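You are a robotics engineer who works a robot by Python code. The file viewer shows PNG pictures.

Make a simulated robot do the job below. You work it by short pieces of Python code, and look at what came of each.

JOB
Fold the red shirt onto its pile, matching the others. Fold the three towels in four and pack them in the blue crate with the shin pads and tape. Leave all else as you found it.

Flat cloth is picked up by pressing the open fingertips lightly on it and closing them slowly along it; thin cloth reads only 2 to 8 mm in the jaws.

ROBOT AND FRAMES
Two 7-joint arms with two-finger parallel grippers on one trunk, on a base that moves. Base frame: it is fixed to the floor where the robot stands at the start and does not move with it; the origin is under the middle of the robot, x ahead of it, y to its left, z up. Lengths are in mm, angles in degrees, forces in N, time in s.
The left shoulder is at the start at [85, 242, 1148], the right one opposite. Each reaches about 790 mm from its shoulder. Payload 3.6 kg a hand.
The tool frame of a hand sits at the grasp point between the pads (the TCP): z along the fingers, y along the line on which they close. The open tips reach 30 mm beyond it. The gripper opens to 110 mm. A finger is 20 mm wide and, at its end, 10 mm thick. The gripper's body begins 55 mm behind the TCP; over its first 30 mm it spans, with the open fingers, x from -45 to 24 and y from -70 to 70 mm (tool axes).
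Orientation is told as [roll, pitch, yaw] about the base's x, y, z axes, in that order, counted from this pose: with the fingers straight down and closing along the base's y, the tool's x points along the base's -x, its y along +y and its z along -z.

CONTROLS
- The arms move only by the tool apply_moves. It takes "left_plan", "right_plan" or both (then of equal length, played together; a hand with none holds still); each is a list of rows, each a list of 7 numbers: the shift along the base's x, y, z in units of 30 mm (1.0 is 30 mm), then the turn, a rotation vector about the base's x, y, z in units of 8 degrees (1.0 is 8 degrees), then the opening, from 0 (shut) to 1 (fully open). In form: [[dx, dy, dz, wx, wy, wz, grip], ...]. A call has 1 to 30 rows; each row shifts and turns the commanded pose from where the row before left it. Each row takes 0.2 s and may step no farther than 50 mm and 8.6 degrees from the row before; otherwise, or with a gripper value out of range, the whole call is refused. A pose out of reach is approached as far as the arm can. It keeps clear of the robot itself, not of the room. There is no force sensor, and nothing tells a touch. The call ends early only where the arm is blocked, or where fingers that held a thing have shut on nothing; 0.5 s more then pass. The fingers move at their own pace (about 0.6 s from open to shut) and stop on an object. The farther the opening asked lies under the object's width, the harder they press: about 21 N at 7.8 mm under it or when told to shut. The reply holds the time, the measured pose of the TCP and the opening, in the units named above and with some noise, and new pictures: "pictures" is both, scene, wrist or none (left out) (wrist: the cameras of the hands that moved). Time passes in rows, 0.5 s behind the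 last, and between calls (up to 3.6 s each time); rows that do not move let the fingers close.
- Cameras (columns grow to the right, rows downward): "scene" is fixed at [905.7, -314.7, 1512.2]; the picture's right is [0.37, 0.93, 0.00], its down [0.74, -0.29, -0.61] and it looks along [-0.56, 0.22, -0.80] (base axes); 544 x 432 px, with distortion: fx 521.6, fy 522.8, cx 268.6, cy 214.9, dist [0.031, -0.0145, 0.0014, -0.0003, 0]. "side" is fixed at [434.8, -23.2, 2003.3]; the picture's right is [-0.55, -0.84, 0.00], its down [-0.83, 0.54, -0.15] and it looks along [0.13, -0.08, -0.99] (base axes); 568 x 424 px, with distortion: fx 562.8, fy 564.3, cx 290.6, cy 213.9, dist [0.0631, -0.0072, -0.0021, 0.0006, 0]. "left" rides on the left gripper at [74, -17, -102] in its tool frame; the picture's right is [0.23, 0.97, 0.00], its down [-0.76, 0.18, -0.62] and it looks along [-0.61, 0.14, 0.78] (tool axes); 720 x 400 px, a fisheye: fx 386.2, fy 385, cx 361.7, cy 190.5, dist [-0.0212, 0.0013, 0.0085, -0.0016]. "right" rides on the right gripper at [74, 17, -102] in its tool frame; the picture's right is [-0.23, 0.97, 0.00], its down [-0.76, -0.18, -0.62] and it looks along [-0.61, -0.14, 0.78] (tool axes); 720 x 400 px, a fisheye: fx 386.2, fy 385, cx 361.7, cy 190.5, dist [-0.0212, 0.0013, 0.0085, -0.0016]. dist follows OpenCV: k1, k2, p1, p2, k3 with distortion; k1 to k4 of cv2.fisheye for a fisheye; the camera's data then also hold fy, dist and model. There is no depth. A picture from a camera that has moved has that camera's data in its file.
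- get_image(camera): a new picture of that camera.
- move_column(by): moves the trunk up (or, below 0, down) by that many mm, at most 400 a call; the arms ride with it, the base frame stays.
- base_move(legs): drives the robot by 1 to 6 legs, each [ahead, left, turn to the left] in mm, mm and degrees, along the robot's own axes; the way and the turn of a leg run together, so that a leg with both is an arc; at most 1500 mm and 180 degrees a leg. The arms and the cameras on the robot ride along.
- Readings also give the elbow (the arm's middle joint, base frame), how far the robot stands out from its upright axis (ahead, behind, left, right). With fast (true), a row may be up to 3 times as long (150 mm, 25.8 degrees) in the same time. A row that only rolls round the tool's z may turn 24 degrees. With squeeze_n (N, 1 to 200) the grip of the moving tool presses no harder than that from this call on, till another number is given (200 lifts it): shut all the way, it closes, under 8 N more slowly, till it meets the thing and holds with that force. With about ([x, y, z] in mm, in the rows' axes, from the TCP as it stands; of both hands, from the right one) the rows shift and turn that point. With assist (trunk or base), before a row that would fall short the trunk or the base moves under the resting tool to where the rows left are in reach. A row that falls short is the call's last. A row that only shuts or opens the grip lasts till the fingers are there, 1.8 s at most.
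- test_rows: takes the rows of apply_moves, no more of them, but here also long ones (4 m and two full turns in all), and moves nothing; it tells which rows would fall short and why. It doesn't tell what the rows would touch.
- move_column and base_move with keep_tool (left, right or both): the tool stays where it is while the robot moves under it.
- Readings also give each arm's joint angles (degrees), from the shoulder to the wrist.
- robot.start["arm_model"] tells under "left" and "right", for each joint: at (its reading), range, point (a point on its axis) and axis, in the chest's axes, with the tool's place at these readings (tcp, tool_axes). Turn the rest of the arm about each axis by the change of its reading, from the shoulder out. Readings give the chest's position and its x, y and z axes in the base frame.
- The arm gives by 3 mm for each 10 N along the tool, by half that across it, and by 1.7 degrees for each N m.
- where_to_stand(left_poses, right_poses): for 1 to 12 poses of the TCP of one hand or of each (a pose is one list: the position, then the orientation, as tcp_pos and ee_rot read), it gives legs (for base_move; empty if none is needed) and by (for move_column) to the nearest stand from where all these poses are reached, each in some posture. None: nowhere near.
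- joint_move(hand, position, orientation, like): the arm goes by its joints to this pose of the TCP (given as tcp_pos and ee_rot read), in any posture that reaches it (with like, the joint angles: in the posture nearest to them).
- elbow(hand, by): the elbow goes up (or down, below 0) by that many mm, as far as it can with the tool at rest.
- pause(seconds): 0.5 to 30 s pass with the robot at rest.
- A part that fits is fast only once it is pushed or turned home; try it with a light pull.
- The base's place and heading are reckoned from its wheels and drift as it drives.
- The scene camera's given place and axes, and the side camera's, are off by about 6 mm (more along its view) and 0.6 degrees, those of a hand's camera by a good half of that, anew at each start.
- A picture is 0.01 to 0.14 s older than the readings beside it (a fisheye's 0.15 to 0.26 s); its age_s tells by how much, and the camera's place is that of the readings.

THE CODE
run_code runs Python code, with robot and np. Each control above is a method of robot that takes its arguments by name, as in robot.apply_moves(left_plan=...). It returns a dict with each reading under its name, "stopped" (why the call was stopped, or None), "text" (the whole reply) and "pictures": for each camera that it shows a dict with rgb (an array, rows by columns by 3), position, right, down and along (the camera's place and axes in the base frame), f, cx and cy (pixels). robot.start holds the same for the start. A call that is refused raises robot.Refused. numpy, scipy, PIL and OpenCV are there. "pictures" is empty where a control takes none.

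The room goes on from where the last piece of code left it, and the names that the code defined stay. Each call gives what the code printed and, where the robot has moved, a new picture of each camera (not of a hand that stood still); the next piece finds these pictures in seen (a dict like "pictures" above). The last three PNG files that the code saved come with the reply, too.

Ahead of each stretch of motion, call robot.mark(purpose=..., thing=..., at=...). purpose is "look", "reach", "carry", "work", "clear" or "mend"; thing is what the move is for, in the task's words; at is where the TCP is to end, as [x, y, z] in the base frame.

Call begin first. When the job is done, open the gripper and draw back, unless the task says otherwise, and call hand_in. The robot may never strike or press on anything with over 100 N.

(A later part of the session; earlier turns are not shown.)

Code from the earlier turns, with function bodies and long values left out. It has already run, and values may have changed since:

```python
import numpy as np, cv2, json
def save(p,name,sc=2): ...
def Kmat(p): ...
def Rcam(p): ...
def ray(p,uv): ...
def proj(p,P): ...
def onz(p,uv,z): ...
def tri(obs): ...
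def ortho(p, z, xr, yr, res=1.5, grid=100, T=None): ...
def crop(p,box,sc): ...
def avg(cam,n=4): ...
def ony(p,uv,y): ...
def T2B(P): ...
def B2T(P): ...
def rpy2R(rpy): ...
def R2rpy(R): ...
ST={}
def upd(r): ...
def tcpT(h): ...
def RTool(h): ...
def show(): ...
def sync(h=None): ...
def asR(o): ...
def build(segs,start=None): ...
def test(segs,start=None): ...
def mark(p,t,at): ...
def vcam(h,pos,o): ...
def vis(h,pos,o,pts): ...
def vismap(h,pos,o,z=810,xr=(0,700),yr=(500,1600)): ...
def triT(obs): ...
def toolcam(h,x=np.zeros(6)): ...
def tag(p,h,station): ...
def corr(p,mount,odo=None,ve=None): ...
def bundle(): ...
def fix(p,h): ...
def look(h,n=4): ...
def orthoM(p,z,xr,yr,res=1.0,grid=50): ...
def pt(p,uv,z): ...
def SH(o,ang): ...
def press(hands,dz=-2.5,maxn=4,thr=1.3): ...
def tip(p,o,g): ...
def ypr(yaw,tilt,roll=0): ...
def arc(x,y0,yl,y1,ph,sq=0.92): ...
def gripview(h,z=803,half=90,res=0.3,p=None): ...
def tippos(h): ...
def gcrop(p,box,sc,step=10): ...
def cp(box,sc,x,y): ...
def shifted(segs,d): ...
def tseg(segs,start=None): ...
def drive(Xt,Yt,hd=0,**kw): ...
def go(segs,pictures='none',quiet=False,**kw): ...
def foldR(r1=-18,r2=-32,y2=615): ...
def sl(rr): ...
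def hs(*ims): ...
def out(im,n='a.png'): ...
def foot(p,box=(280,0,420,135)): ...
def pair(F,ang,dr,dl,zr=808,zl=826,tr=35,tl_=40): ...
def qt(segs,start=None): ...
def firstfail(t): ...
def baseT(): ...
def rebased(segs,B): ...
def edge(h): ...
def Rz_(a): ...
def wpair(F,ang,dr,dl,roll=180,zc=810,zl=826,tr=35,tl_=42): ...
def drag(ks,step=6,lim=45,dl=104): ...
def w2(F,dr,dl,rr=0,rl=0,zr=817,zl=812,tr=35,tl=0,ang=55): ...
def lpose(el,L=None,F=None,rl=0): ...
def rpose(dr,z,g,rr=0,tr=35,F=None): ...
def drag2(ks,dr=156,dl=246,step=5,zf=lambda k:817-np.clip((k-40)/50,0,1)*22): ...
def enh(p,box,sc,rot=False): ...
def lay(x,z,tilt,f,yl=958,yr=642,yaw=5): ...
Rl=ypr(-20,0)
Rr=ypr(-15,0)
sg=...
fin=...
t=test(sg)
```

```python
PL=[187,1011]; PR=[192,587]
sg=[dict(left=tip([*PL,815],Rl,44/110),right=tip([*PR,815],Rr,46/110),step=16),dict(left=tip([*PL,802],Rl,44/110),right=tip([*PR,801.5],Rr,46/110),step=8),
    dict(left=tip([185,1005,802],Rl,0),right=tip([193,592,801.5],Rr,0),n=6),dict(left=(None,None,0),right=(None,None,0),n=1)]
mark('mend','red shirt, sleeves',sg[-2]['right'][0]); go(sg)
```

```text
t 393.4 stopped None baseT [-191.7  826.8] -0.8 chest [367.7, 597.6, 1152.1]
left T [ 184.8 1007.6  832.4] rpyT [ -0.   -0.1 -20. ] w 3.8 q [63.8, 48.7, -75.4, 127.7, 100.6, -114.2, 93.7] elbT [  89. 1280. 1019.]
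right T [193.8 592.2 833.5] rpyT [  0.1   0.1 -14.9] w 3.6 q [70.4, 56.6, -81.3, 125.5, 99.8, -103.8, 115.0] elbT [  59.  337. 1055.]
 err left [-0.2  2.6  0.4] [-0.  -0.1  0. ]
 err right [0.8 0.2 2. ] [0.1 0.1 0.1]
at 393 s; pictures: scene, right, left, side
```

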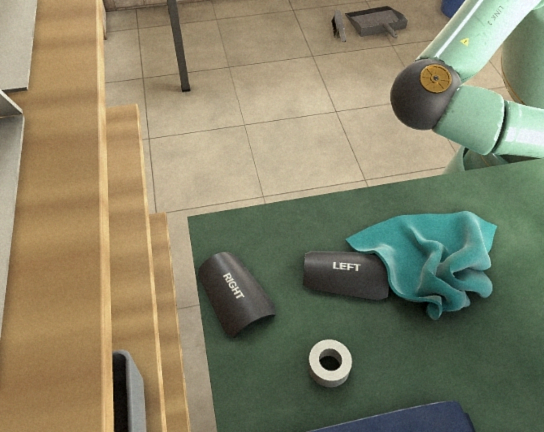

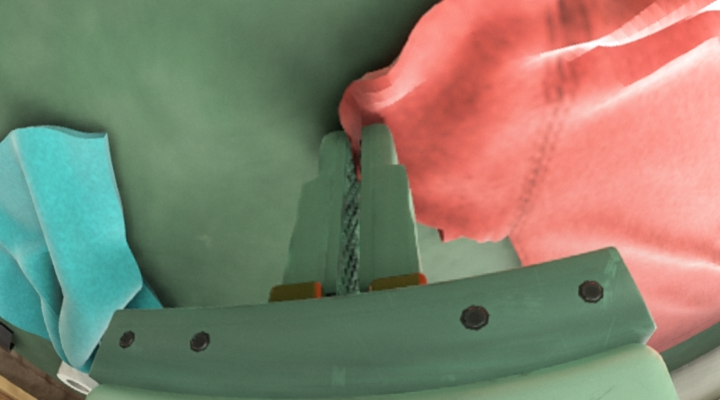

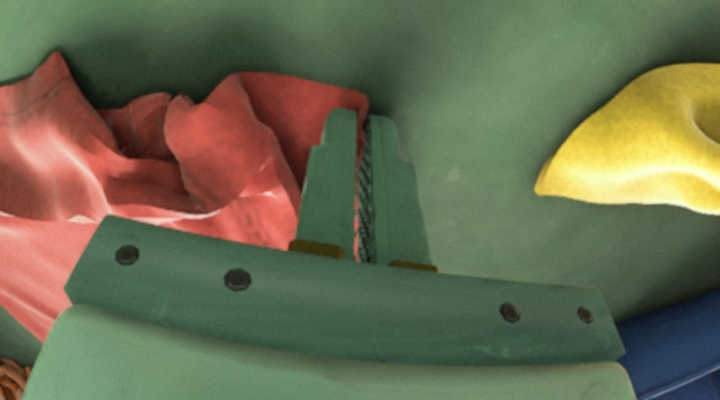

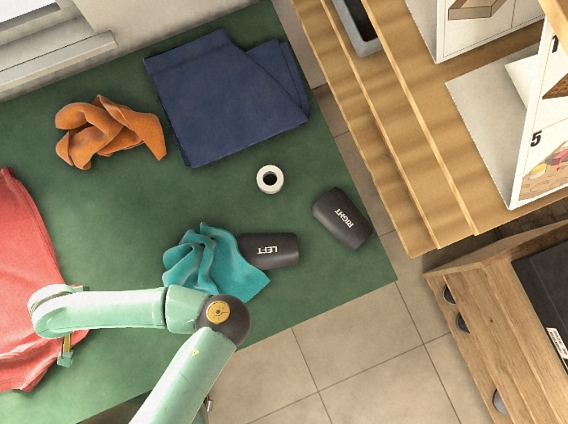

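```python
sg=[dict(left=tip([184,1012,814],Rl,0),right=tip([191,588,814],Rr,0),step=12),dict(left=tip([168,1060,820],ypr(-15,0),0),right=tip([168,562,820],ypr(-5,0),0),step=12)]
mark('mend','red shirt, sleeves',sg[-1]['right'][0]); go(sg)
```

```text
t 395.2 stopped None baseT [-191.7  826.8] -0.8 chest [367.9, 597.2, 1152.1]
left T [ 166.9 1060.5  849.4] rpyT [  0.3   0.1 -15. ] w 3.8 q [63.0, 60.7, -72.9, 134.0, 102.1, -110.7, 92.2] elbT [  49. 1324. 1049.]
right T [168.4 562.2 850.6] rpyT [-0.1  0.1 -4.9] w 3.6 q [70.1, 64.7, -79.8, 132.0, 101.5, -103.6, 103.4] elbT [  28.  312. 1073.]
 err left [-1.1  0.5 -0.6] [ 0.3  0.  -0. ]
 err right [0.4 0.2 0.6] [-0.1  0.1  0.1]
at 395 s; pictures: scene, right, left, side
```

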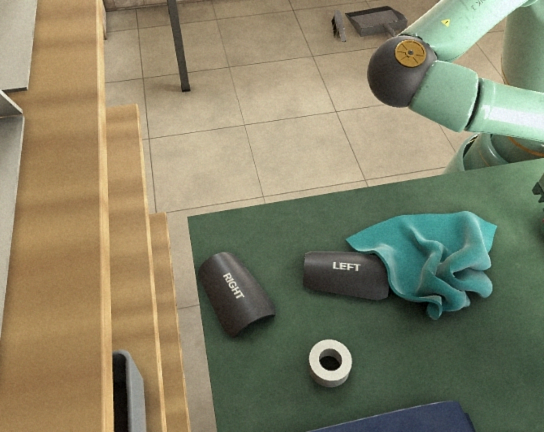

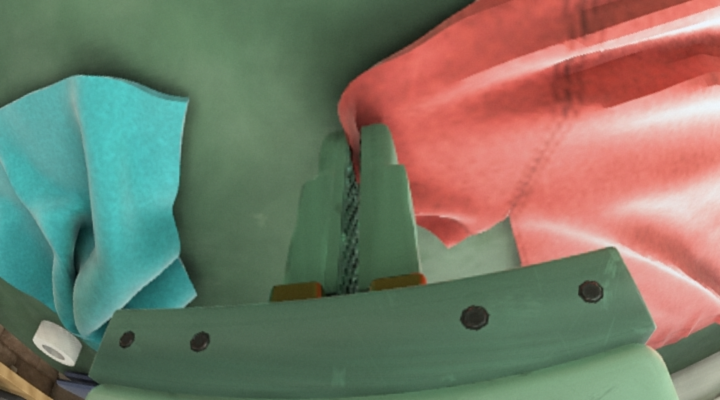

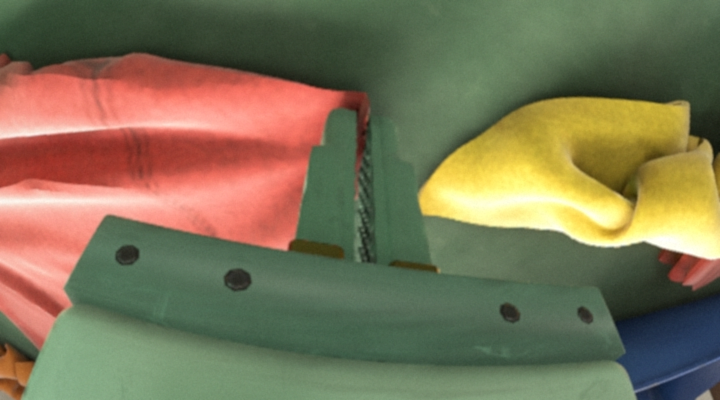

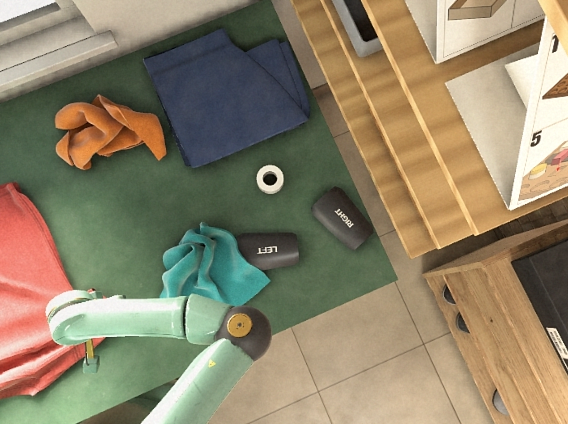

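```python
sg=[dict(left=tip([170,1058,806],ypr(-15,0),0),right=tip([170,563,806],ypr(-5,0),0),step=14),
    dict(left=tip([172,1062,806],ypr(-15,0),0.22),right=tip([170,554,806],ypr(-5,0),0.3),n=3),
    dict(left=tip([170,1060,860],ypr(-18,0),0.3),right=tip([168,556,860],ypr(0,0),0.35),step=30),
    dict(left=([120,990,970],ypr(-55,-6),0.8),right=([120,630,970],ypr(55,-6),0.8),step=35)]
t=test(sg)
if 'every row' in t:
    mark('mend','red shirt, shoulders',sg[-1]['right'][0]); go(sg)
    pr=look('right',4); pl=look('left',4)
    out(hs(orthoM(pl,805,(20,380),(760,1110),0.6,20),orthoM(pr,805,(20,380),(510,860),0.6,20)),'a.png')
```

```text
14 rows: every row is in reach
t 398.8 stopped None baseT [-191.7  826.8] -0.8 chest [368.4, 597.2, 1150.8]
left T [118.6 991.8 969.8] rpyT [  0.    6.2 -55. ] w 88.3 q [91.4, 44.1, -77.8, 142.7, 141.8, -129.6, 91.4] elbT [ 144. 1261. 1115.]
right T [120.6 629.7 969.5] rpyT [ 0.   6.  55.1] w 87.8 q [92.7, 50.1, -78.9, 142.8, 140.1, -127.5, 82.3] elbT [ 109.  360. 1123.]
 err left [-1.4  1.8 -0.2] [ 0.2  0.1 -0. ]
 err right [ 0.6 -0.3 -0.5] [-0.  -0.   0.1]
at 399 s; pictures: scene, right, left, side, a.png
```

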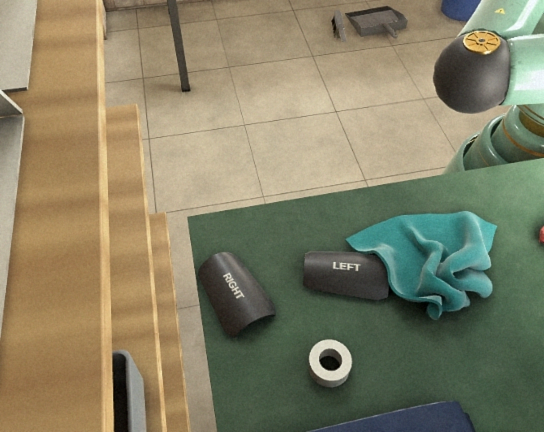

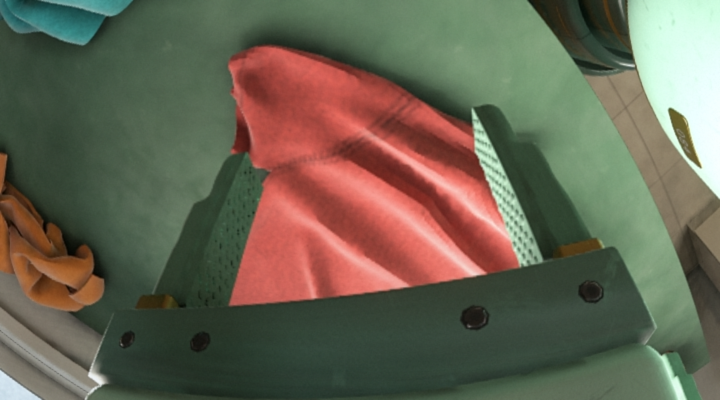

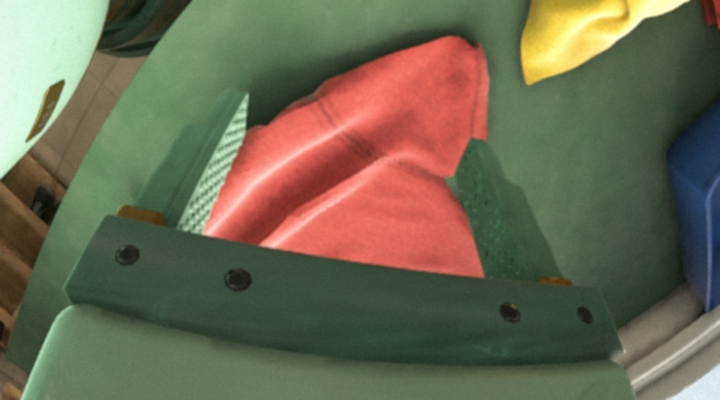

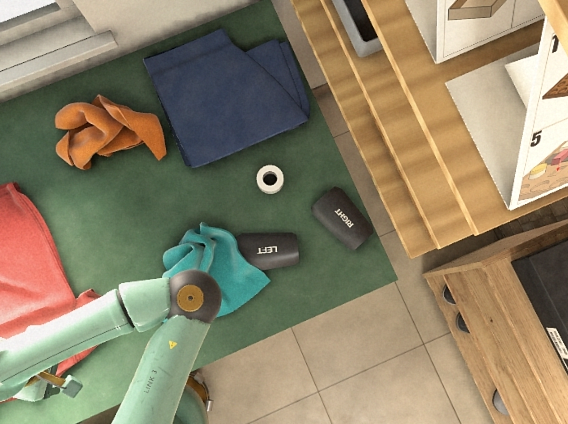

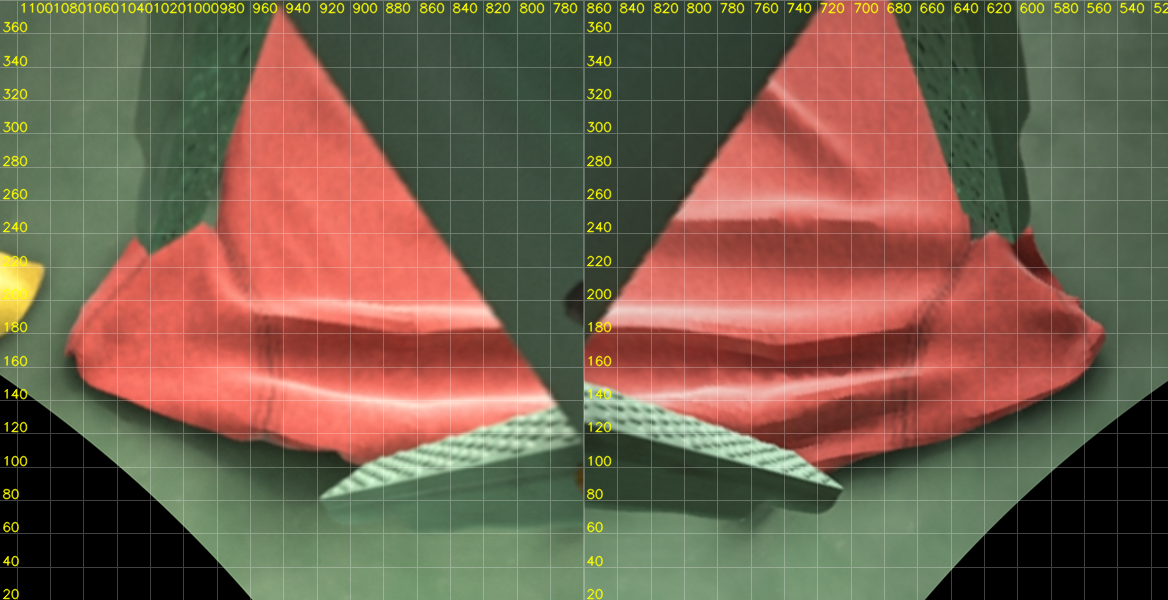

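```python
Rl=ypr(-85,8); Rr=ypr(85,8)
pre=[dict(left=tip([116,915,850],Rl,40/110),right=tip([114,703,850],Rr,40/110),step=35)]
fin=[dict(left=tip([118,910,802],Rl,0),right=tip([116,708,802],Rr,0)),dict(left=tip([80,910,812],Rl,0),right=tip([80,708,812],Rr,0))]
print(qt(pre+fin)); print(qt(rebased(pre+fin,(-205,885,0))))
```

```text
every row is in reach
right hand would fall short: row 3 (row 3: joint 4 at its end (1 is at the shoulder); short by 10.0 mm and 0.0 degrees; the last pose is in reach with the trunk moved by 50.0 mm; with assist the robot looks for a place from which the rows are in reach)
at 399 s; pictures: scene, side
```

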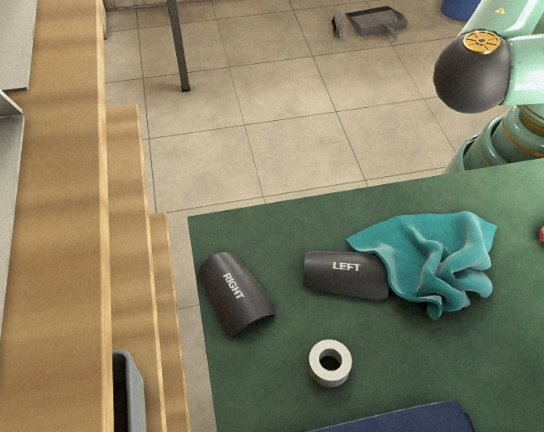

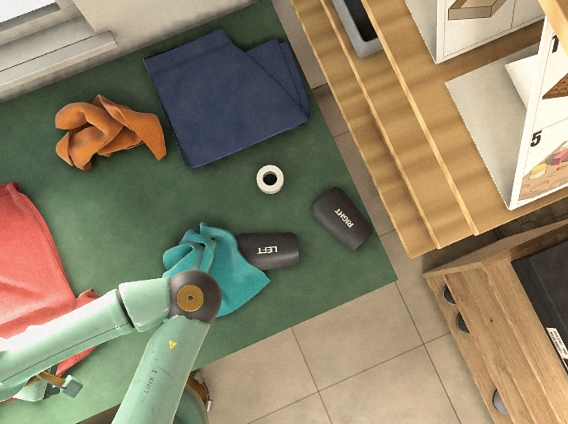

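```python
mark('mend','red shirt, shoulders',fin[0]['right'][0]); go(pre)
pr2=look('right',4); pl2=look('left',4)
out(hs(orthoM(pl2,805,(60,220),(800,990),0.35,20),orthoM(pr2,805,(60,220),(630,820),0.35,20)),'a.png')
```

```text
t 400.1 stopped None baseT [-191.7  826.8] -0.8 chest [368.2, 597.6, 1151.6]
left T [115.  915.4 879.9] rpyT [  0.1  -7.7 -85.1] w 39.6 q [57.7, 33.1, -68.3, 140.1, 110.6, -133.3, 59.0] elbT [ 112. 1212.  969.]
right T [114.5 704.4 879.9] rpyT [ 0.1 -7.9 85. ] w 40.1 q [60.6, 40.4, -69.9, 141.8, 107.7, -124.2, 49.3] elbT [ 92. 400. 993.]
 err left [-1.1  1.5 -0.5] [ 0.3 -0.1 -0.1]
 err right [ 0.4  0.3 -0.5] [-0.1  0.1  0. ]
at 400 s; pictures: scene, right, left, side, a.png
```

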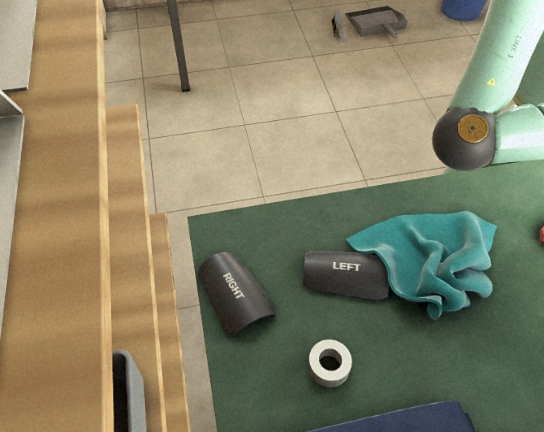

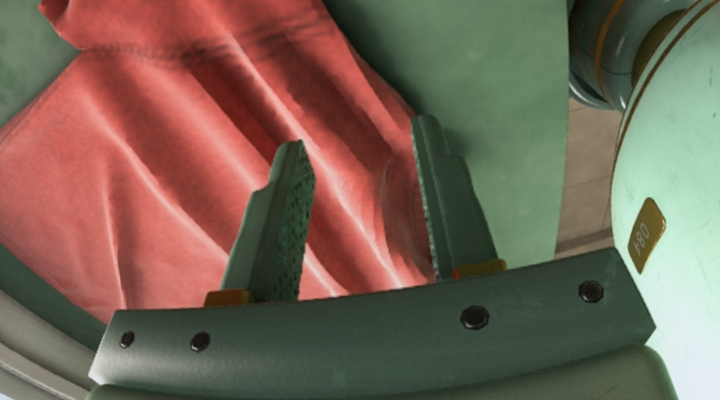

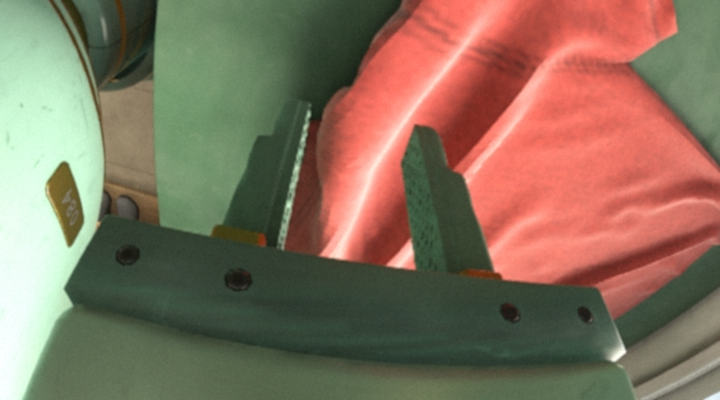

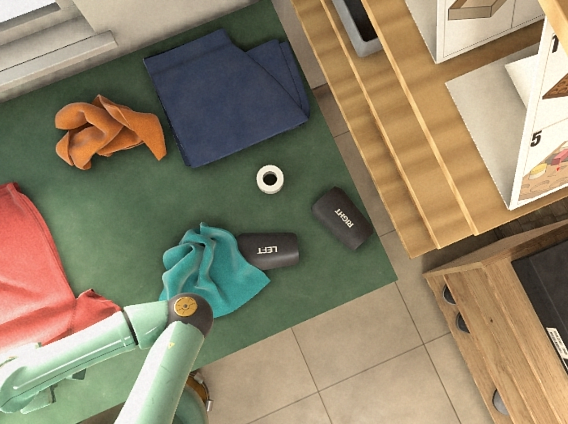

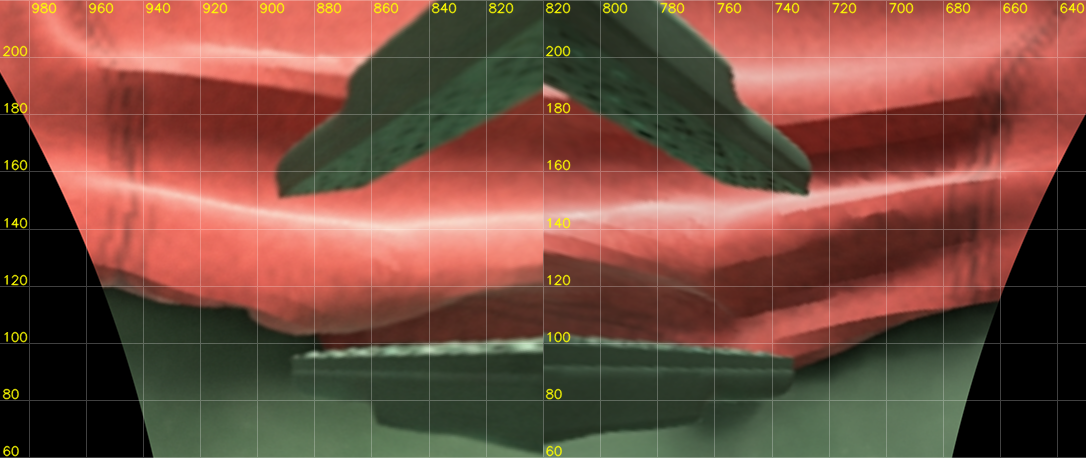

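```python
Rl=ypr(-95,8); Rr=ypr(102,8)
sg=[dict(left=tip([123,920,818],Rl,38/110),right=tip([117,703,818],Rr,38/110),step=17),dict(left=tip([123,920,802.3],Rl,38/110),right=tip([117,703,802.3],Rr,38/110),step=8),
    dict(left=tip([125,920,802.3],Rl,0),right=tip([119,703,802.3],Rr,0),n=6),dict(left=(None,None,0),right=(None,None,0),n=1)]
pull=[dict(left=tip([119,920,812],Rl,0),right=tip([113,703,812],Rr,0),step=12),dict(left=tip([82,921,813],Rl,0),right=tip([79,701,813],Rr,0),step=10)]
t=test(sg+pull)
if 'every row' in t:
    go(sg)
    if min(ST['left_gripper_width'],ST['right_gripper_width'])>1.5:
        mark('mend','red shirt, shoulders',pull[-1]['right'][0]); go(pull)
```

```text
17 rows: every row is in reach
t 408.5 stopped None baseT [-191.7  826.8] -0.8 chest [367.9, 597.6, 1152.2]
left T [123.7 920.5 833.5] rpyT [  0.4  -8.3 -95.2] w 7.2 q [44.6, 33.6, -62.7, 134.8, 99.4, -131.2, 35.5] elbT [  67. 1217.  930.]
right T [119.6 703.9 833.2] rpyT [-1.000e-01 -7.900e+00  1.022e+02] w 3.8 q [49.5, 39.5, -66.7, 135.6, 99.2, -123.0, 22.7] elbT [ 60. 404. 956.]
 err left [-1.2  1.5  0.8] [-0.3 -0.4 -0.1]
 err right [ 0.8 -0.1  0.5] [-0.1 -0.1  0.2]
t 410.0 stopped None baseT [-191.7  826.8] -0.8 chest [368.3, 597.3, 1151.7]
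left T [ 80.2 920.7 842.3] rpyT [ -0.2  -8.2 -95. ] w 3.6 q [45.5, 34.4, -68.3, 142.5, 100.8, -134.0, 46.3] elbT [  67. 1219.  931.]
right T [ 79.8 702.1 842.9] rpyT [ -0.2  -7.8 102.2] w 3.8 q [49.1, 40.8, -70.1, 143.7, 99.4, -125.8, 31.5] elbT [ 55. 398. 956.]
 err left [-1.7  0.8 -1.1] [-0.2  0.2 -0. ]
 err right [ 1.   0.  -0.5] [-0.2 -0.2  0.2]
at 410 s; pictures: scene, right, left, side
```

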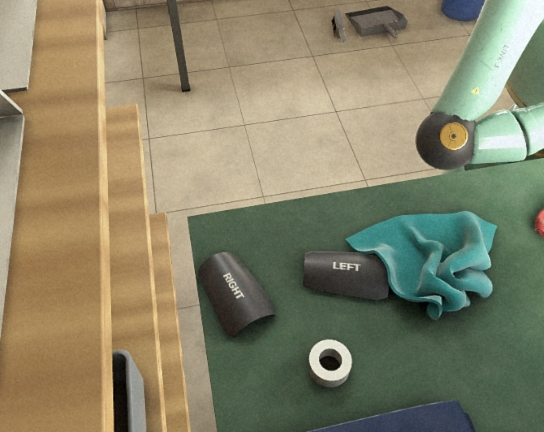

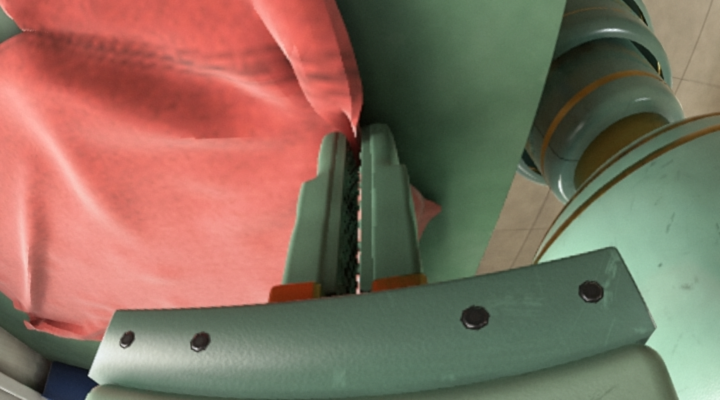

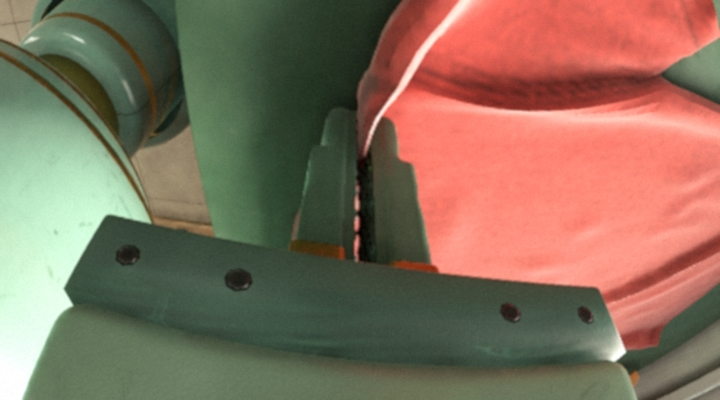

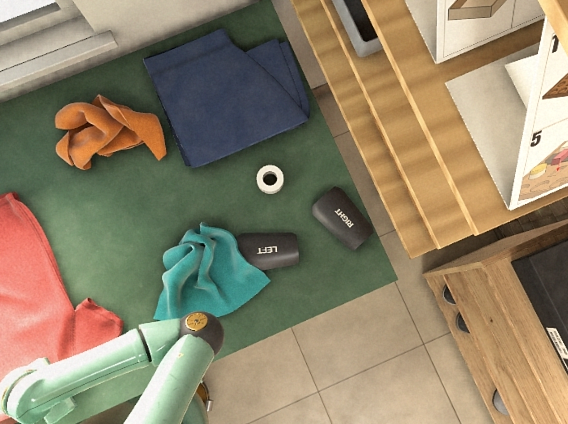

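```python
sg=[dict(left=tip([82,921,805],Rl,0),right=tip([79,701,805],Rr,0),n=1),
    dict(left=tip([70,922,805],Rl,0.27),right=tip([67,699,805],Rr,0.27),n=3),
    dict(left=tip([74,925,860],ypr(-88,5),0.35),right=tip([72,697,860],ypr(95,5),0.35),step=30),
    dict(left=([115,905,980],ypr(-40,-12),0.9),right=([190,660,980],ypr(45,0),0.9),step=40),
    dict(left=([125,850,1030],ypr(-8,-16),1),right=([340,640,1010],ypr(15,0),1),step=40)]
t=test(sg)
if 'every row' in t:
    mark('clear','red shirt',sg[-1]['right'][0]); go(sg)
    pr=look('right',4); pl=look('left',4)
    out(orthoM(pl,804,(0,380),(510,1110),0.6,20),'a.png'); out(orthoM(pr,804,(260,600),(560,1040),0.6,20),'b.png')
```

```text
17 rows: left hand would fall short: row 5, 6 (row 5: joint 4 at its end (1 is at the shoulder); short by 22.0 mm and 3.0 degrees; another posture of the arm reaches the last pose; with assist the robot looks for a place from which the rows are in reach)
right hand would fall short: row 4, 5, 6 (row 4: joint 4 at its end (1 is at the shoulder); short by 5.0 mm and 0.0 degrees; another posture of the arm reaches the last pose; with assist the robot looks for a place from which the rows are in reach)
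at 410 s; pictures: scene, side
```

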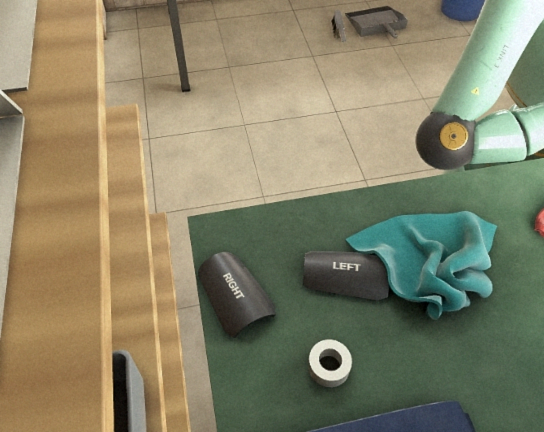

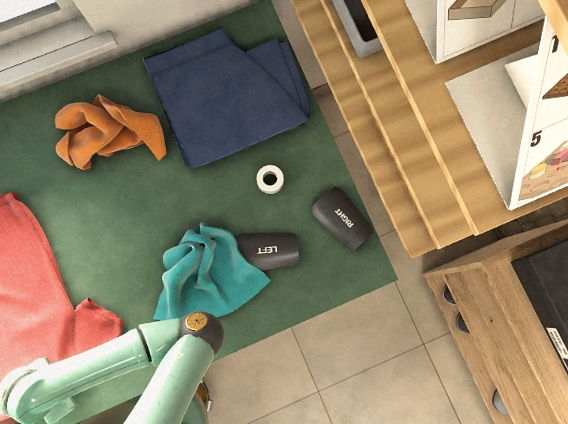

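```python
sg=[dict(left=tip([80,921,807],ypr(-95,6,-6),0),right=tip([78,701,807],ypr(102,6,6),0),n=1),
    dict(left=tip([70,922,810],ypr(-92,4,-13),0.25),right=tip([67,699,810],ypr(98,4,13),0.25),n=3),
    dict(left=tip([80,925,860],ypr(-85,0,-15),0.35),right=tip([80,697,860],ypr(90,0,15),0.35),step=30),
    dict(left=([125,905,980],ypr(-40,-12),0.9),right=([190,660,980],ypr(45,0),0.9),step=40),
    dict(left=([125,850,1030],ypr(-8,-16),1),right=([340,640,1010],ypr(15,0),1),step=40)]
t=test(sg)
if 'every row' in t:
    mark('clear','red shirt',sg[-1]['right'][0]); go(sg)
    pr=look('right',4); pl=look('left',4)
    out(orthoM(pl,804,(0,380),(510,1110),0.6,20),'a.png'); out(orthoM(pr,804,(260,600),(560,1040),0.6,20),'b.png')
```

```text
16 rows: every row is in reach
t 413.7 stopped None baseT [-191.7  826.8] -0.8 chest [368.3, 597.4, 1151.9]
left T [ 123.7  850.8 1029.3] rpyT [ 0.4 15.8 -7.7] w 107.5 q [109.8, 17.7, -86.6, 117.6, 152.4, -110.6, 129.6] elbT [ 201. 1130. 1200.]
right T [ 341.3  639.4 1010.1] rpyT [ 0.   0.2 15. ] w 109.9 q [99.2, 35.8, -78.9, 92.8, 133.7, -125.4, 85.2] elbT [ 159.  422. 1149.]
 err left [-1.3  0.8 -0.7] [ 0.4 -0.3  0.2]
 err right [ 1.3 -0.6  0.1] [-0.1  0.2 -0. ]
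at 414 s; pictures: scene, right, left, side, a.png, b.png
```

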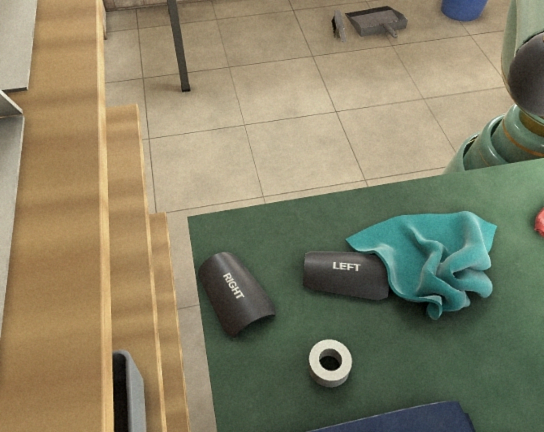

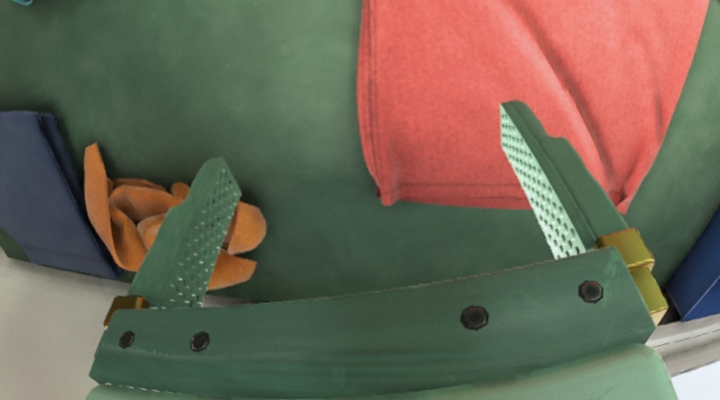

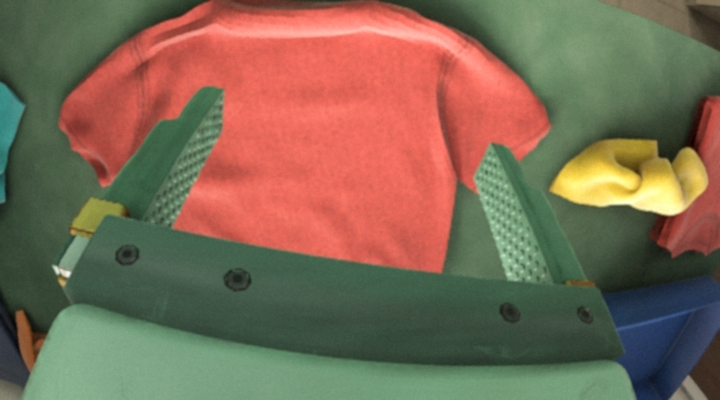

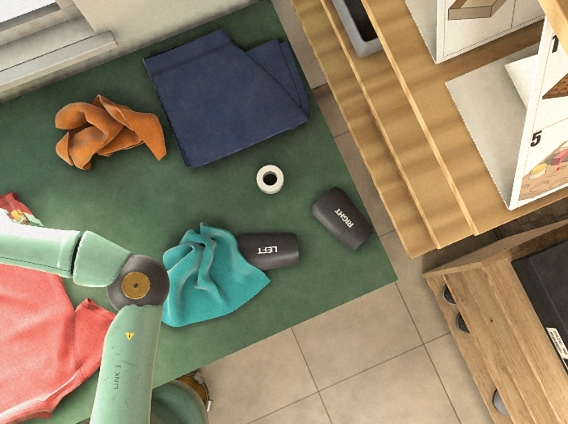

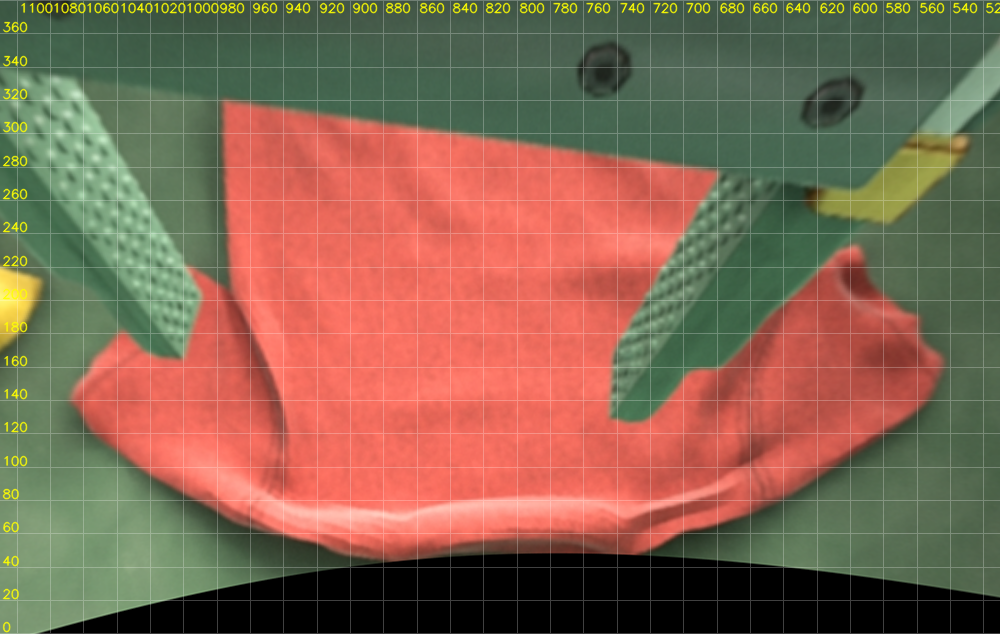

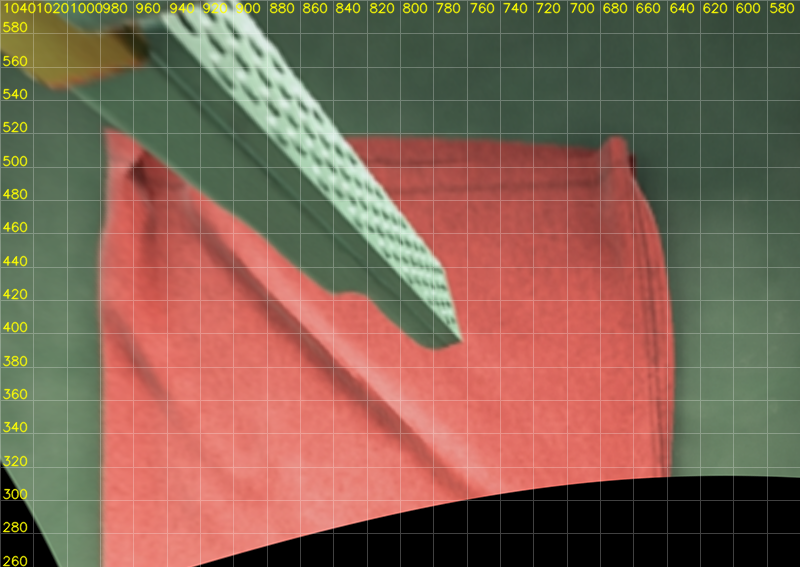

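```python
def fa(x,y0,ym,ph,sq=0.92,z0=803,z1=813,y1=None):
    y1=2*ym-y0 if y1 is None else y1
    r=(1-ph/180)*abs(y0-ym)+ph/180*abs(y1-ym); sg_=np.sign(y0-ym)
    return np.array([x,ym+sg_*r*np.cos(np.radians(ph)),z0+sq*r*np.sin(np.radians(ph))+(z1-z0)*min(1,ph/90)])
HX=458; TL=28; g30=30/110; g36=36/110
appR=[dict(right=tip([420,648,920],ypr(0,18),g30),left=tip([175,680,940],ypr(-5,-5),g36),step=42),
      dict(right=tip([HX-8,650,850],ypr(0,TL),g30),left=tip([184,575,850],ypr(0,0),g36),step=35)]
dnR=[dict(right=tip([HX,650,802],ypr(0,TL),g30),left=tip([186,568,802],ypr(0,0),g36),step=16)]
def foldR(yr=663,yl=583,ym=704,rr=-25,rl=-46):
    return [dict(right=tip(fa(HX+2*ph/180,yr,ym,ph,1.0),ypr(0,TL,rr*max(0,ph-60)/120),0),left=tip(fa(186,yl,ym,ph,0.92,z1=816),ypr(0,0,rl*ph/170),0),step=28) for ph in (20,45,70,95,120,145,168)]
for B in [(-205,750,0),(-215,740,0),(-200,765,0)]:
    print(B,qt(rebased(appR+dnR+foldR(),B))[:250])
```

```text
(-205, 750, 0) every row is in reach
(-215, 740, 0) left hand would fall short: row 3 (row 3: the arm would meet the other arm; short by 9.0 mm and 0.0 degrees; another posture of the arm reaches the last pose; with assist the robot looks for a place from which the rows are in reach)
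right hand would 
(-200, 765, 0) left hand would fall short: row 3 (row 3: joint 2 at its end (1 is at the shoulder); short by 3.0 mm and 0.0 degrees; another posture of the arm reaches the last pose; with assist the robot looks for a place from which the rows are in reach)
at 414 s; pictures: scene, side
```

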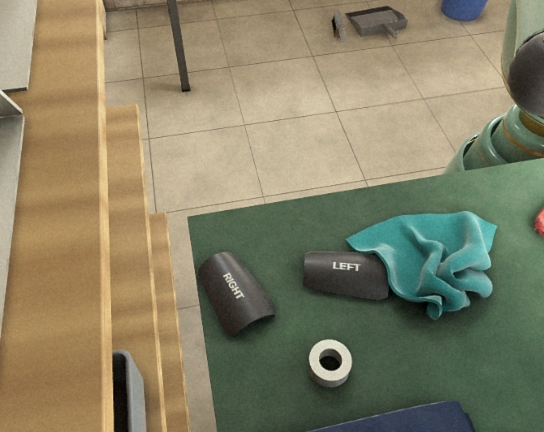

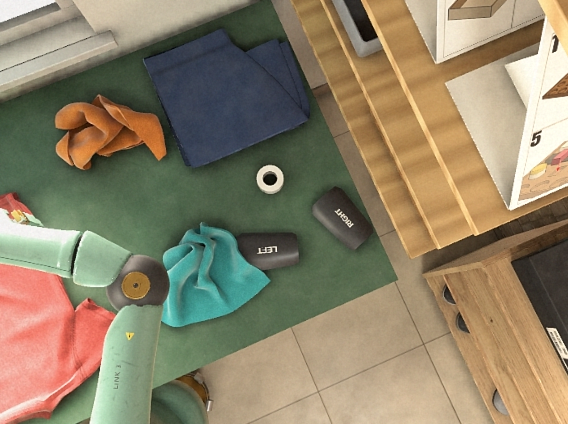

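```python
mark('reach','red shirt, right side',dnR[0]['right'][0])
drive(-203,748)
print(qt(appR+dnR+foldR())[:400])
pr=look('right',3); pl=look('left',3)
out(orthoM(pl,804,(0,340),(510,1110),0.6,20),'a.png'); out(orthoM(pr,804,(260,600),(560,1040),0.6,20),'b.png')
```

```text
t 415.1 stopped None baseT [-200.7  749.8] -0.4 chest [343.4, 522.6, 1151.5]
left T [ 111.3  776.5 1029.3] rpyT [ 0.1 15.8 -7.1] w 107.5 q [109.7, 17.9, -86.4, 117.8, 152.4, -110.5, 129.4] elbT [ 186. 1059. 1199.]
right T [ 331.6  568.6 1009.2] rpyT [-0.1  0.  16. ] w 109.9 q [98.3, 35.7, -77.6, 93.3, 133.5, -126.5, 85.9] elbT [ 153.  348. 1144.]
every row is in reach
at 415 s; pictures: scene, right, left, side, a.png, b.png
```

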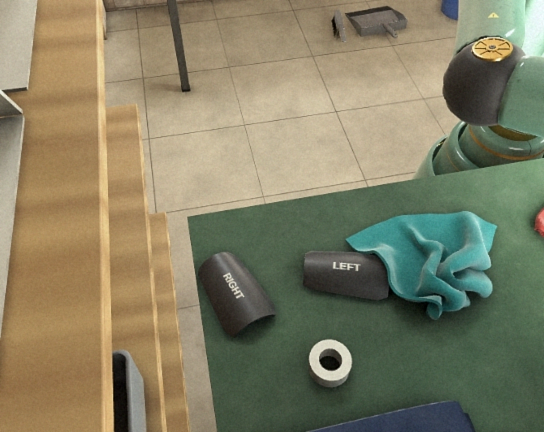

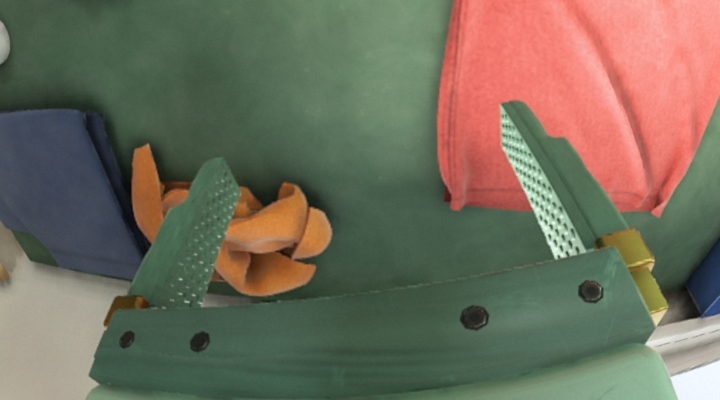

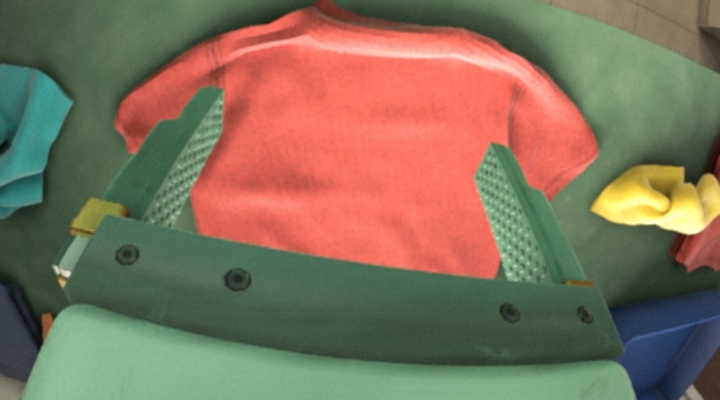

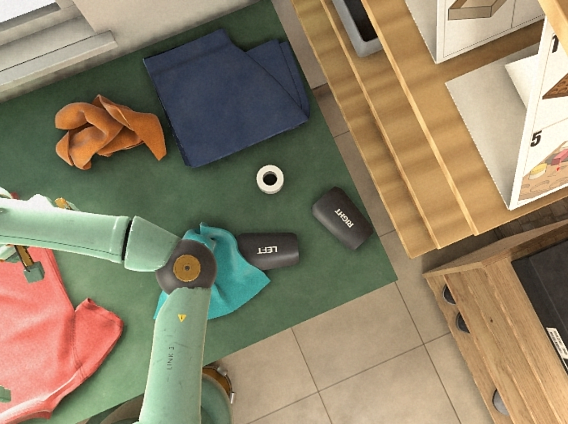

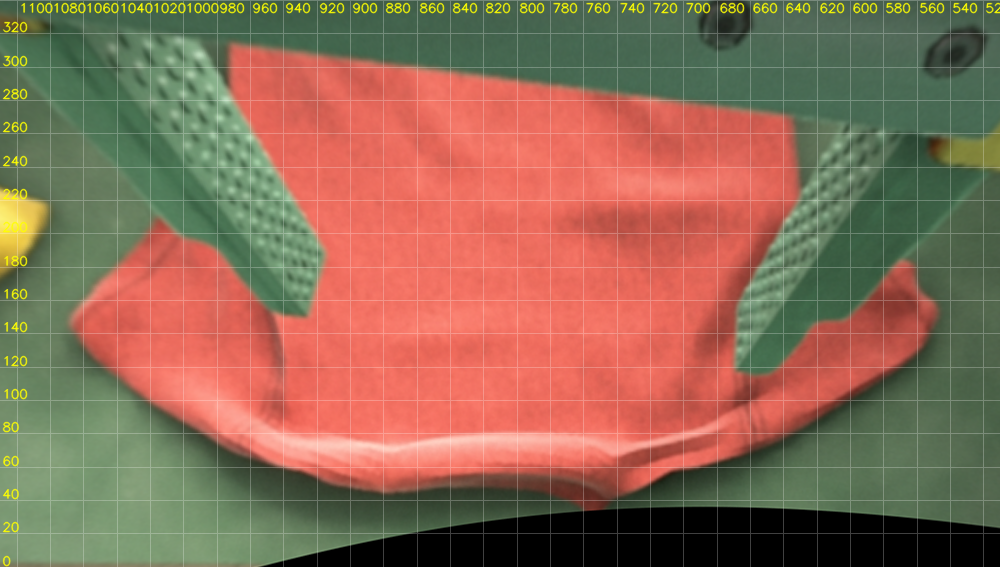

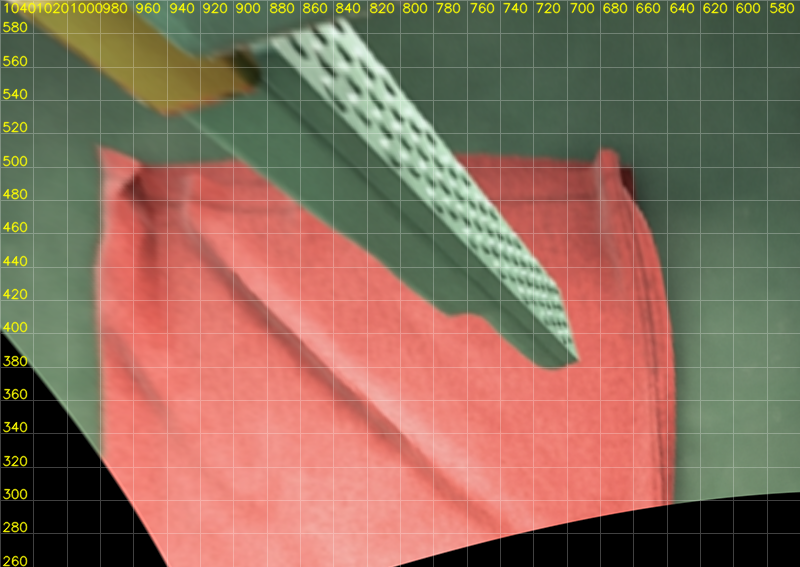

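```python
t=test(appR)
if 'every row' in t:
    go(appR)
    pr=look('right',3); pl=look('left',3)
    out(hs(orthoM(pl,806,(120,280),(520,680),0.3,20),orthoM(pr,805,(400,560),(600,760),0.3,20)),'a.png')
```

```text
8 rows: every row is in reach
t 417.3 stopped None baseT [-200.7  750.2] -0.4 chest [343.4, 523.4, 1151.6]
left T [183.9 575.6 880.3] rpyT [0.3 0.2 0.2] w 35.8 q [91.1, -18.9, -95.4, 72.4, 114.7, -103.1, 124.4] elbT [ 165.  862. 1099.]
right T [443.7 650.7 881.6] rpyT [ -0.3 -27.9   0. ] w 30.2 q [80.6, 19.8, -77.2, 78.3, 74.0, -91.4, 85.6] elbT [ 170.  429. 1051.]
 err left [-0.1  0.6  0.3] [0.3 0.2 0.2]
 err right [-0.6  0.7  0.7] [-0.3  0.1 -0.1]
at 417 s; pictures: scene, right, left, side, a.png
```

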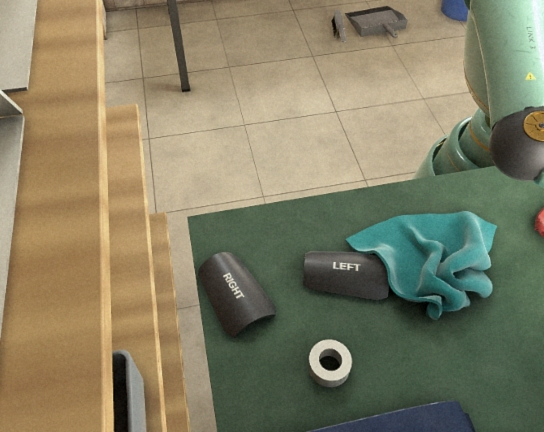

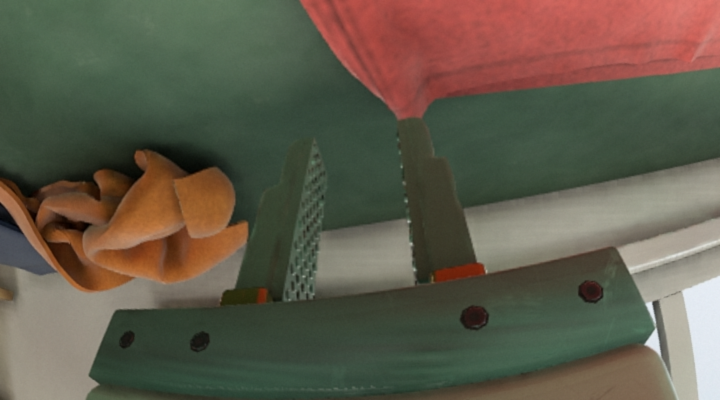

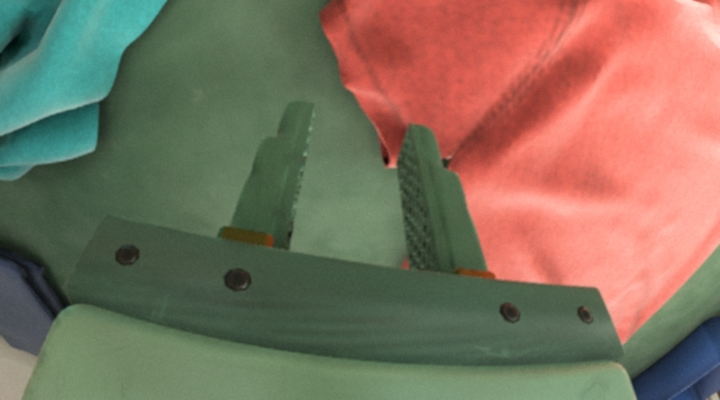

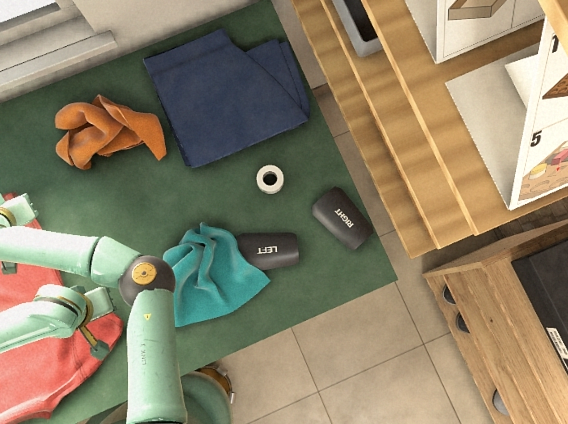

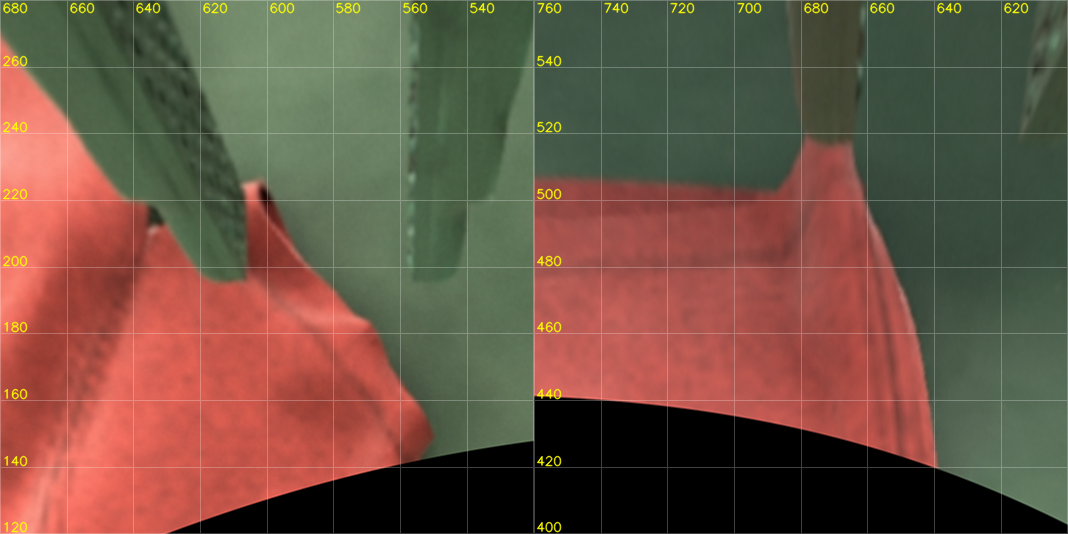

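```python
HX=455
sg=[dict(right=tip([HX,651,816],ypr(0,TL),g30),left=tip([176,574,816],ypr(0,0),g36),step=18),dict(right=tip([HX,651,801.7],ypr(0,TL),g30),left=tip([176,574,801.7],ypr(0,0),g36),step=8),
    dict(right=tip([HX,662,801.7],ypr(0,TL),0),left=tip([176,587,801.7],ypr(0,0),0),n=6),dict(left=(None,None,0),right=(None,None,0))]
def foldR(yr=663,yl=588,ym=704,rr=-25,rl=-46,phs=(20,45,70,95,120,145,165)):
    return [dict(right=tip(fa(HX+2*ph/180,yr,ym,ph,1.0),ypr(0,TL,rr*max(0,ph-60)/120),0),left=tip(fa(176+3*ph/180,yl,ym,ph,0.92,z1=816),ypr(0,0,rl*ph/170),0),step=28) for ph in phs]
print(qt(sg+foldR())[:300])
t=test(sg)
if 'every row' in t:
    mark('reach','red shirt, right side',sg[1]['right'][0]); go(sg)
```

```text
every row is in reach
11 rows: every row is in reach
t 419.7 stopped None baseT [-200.6  750.1] -0.4 chest [342.8, 523.4, 1151.3]
left T [175.4 587.  833.9] rpyT [-0.2 -0.3  0. ] w 3.4 q [85.9, -16.7, -99.1, 74.8, 107.4, -98.1, 123.7] elbT [ 164.  873. 1071.]
right T [448.7 662.1 834.4] rpyT [ -0.  -28.1  -0. ] w 3.1 q [76.5, 16.1, -78.2, 71.5, 67.5, -84.2, 82.4] elbT [ 166.  448. 1029.]
 err left [-0.6 -0.   2.2] [-0.2 -0.3 -0. ]
 err right [-0.6  0.1  1.8] [-0.  -0.1 -0. ]
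at 420 s; pictures: scene, right, left, side
```

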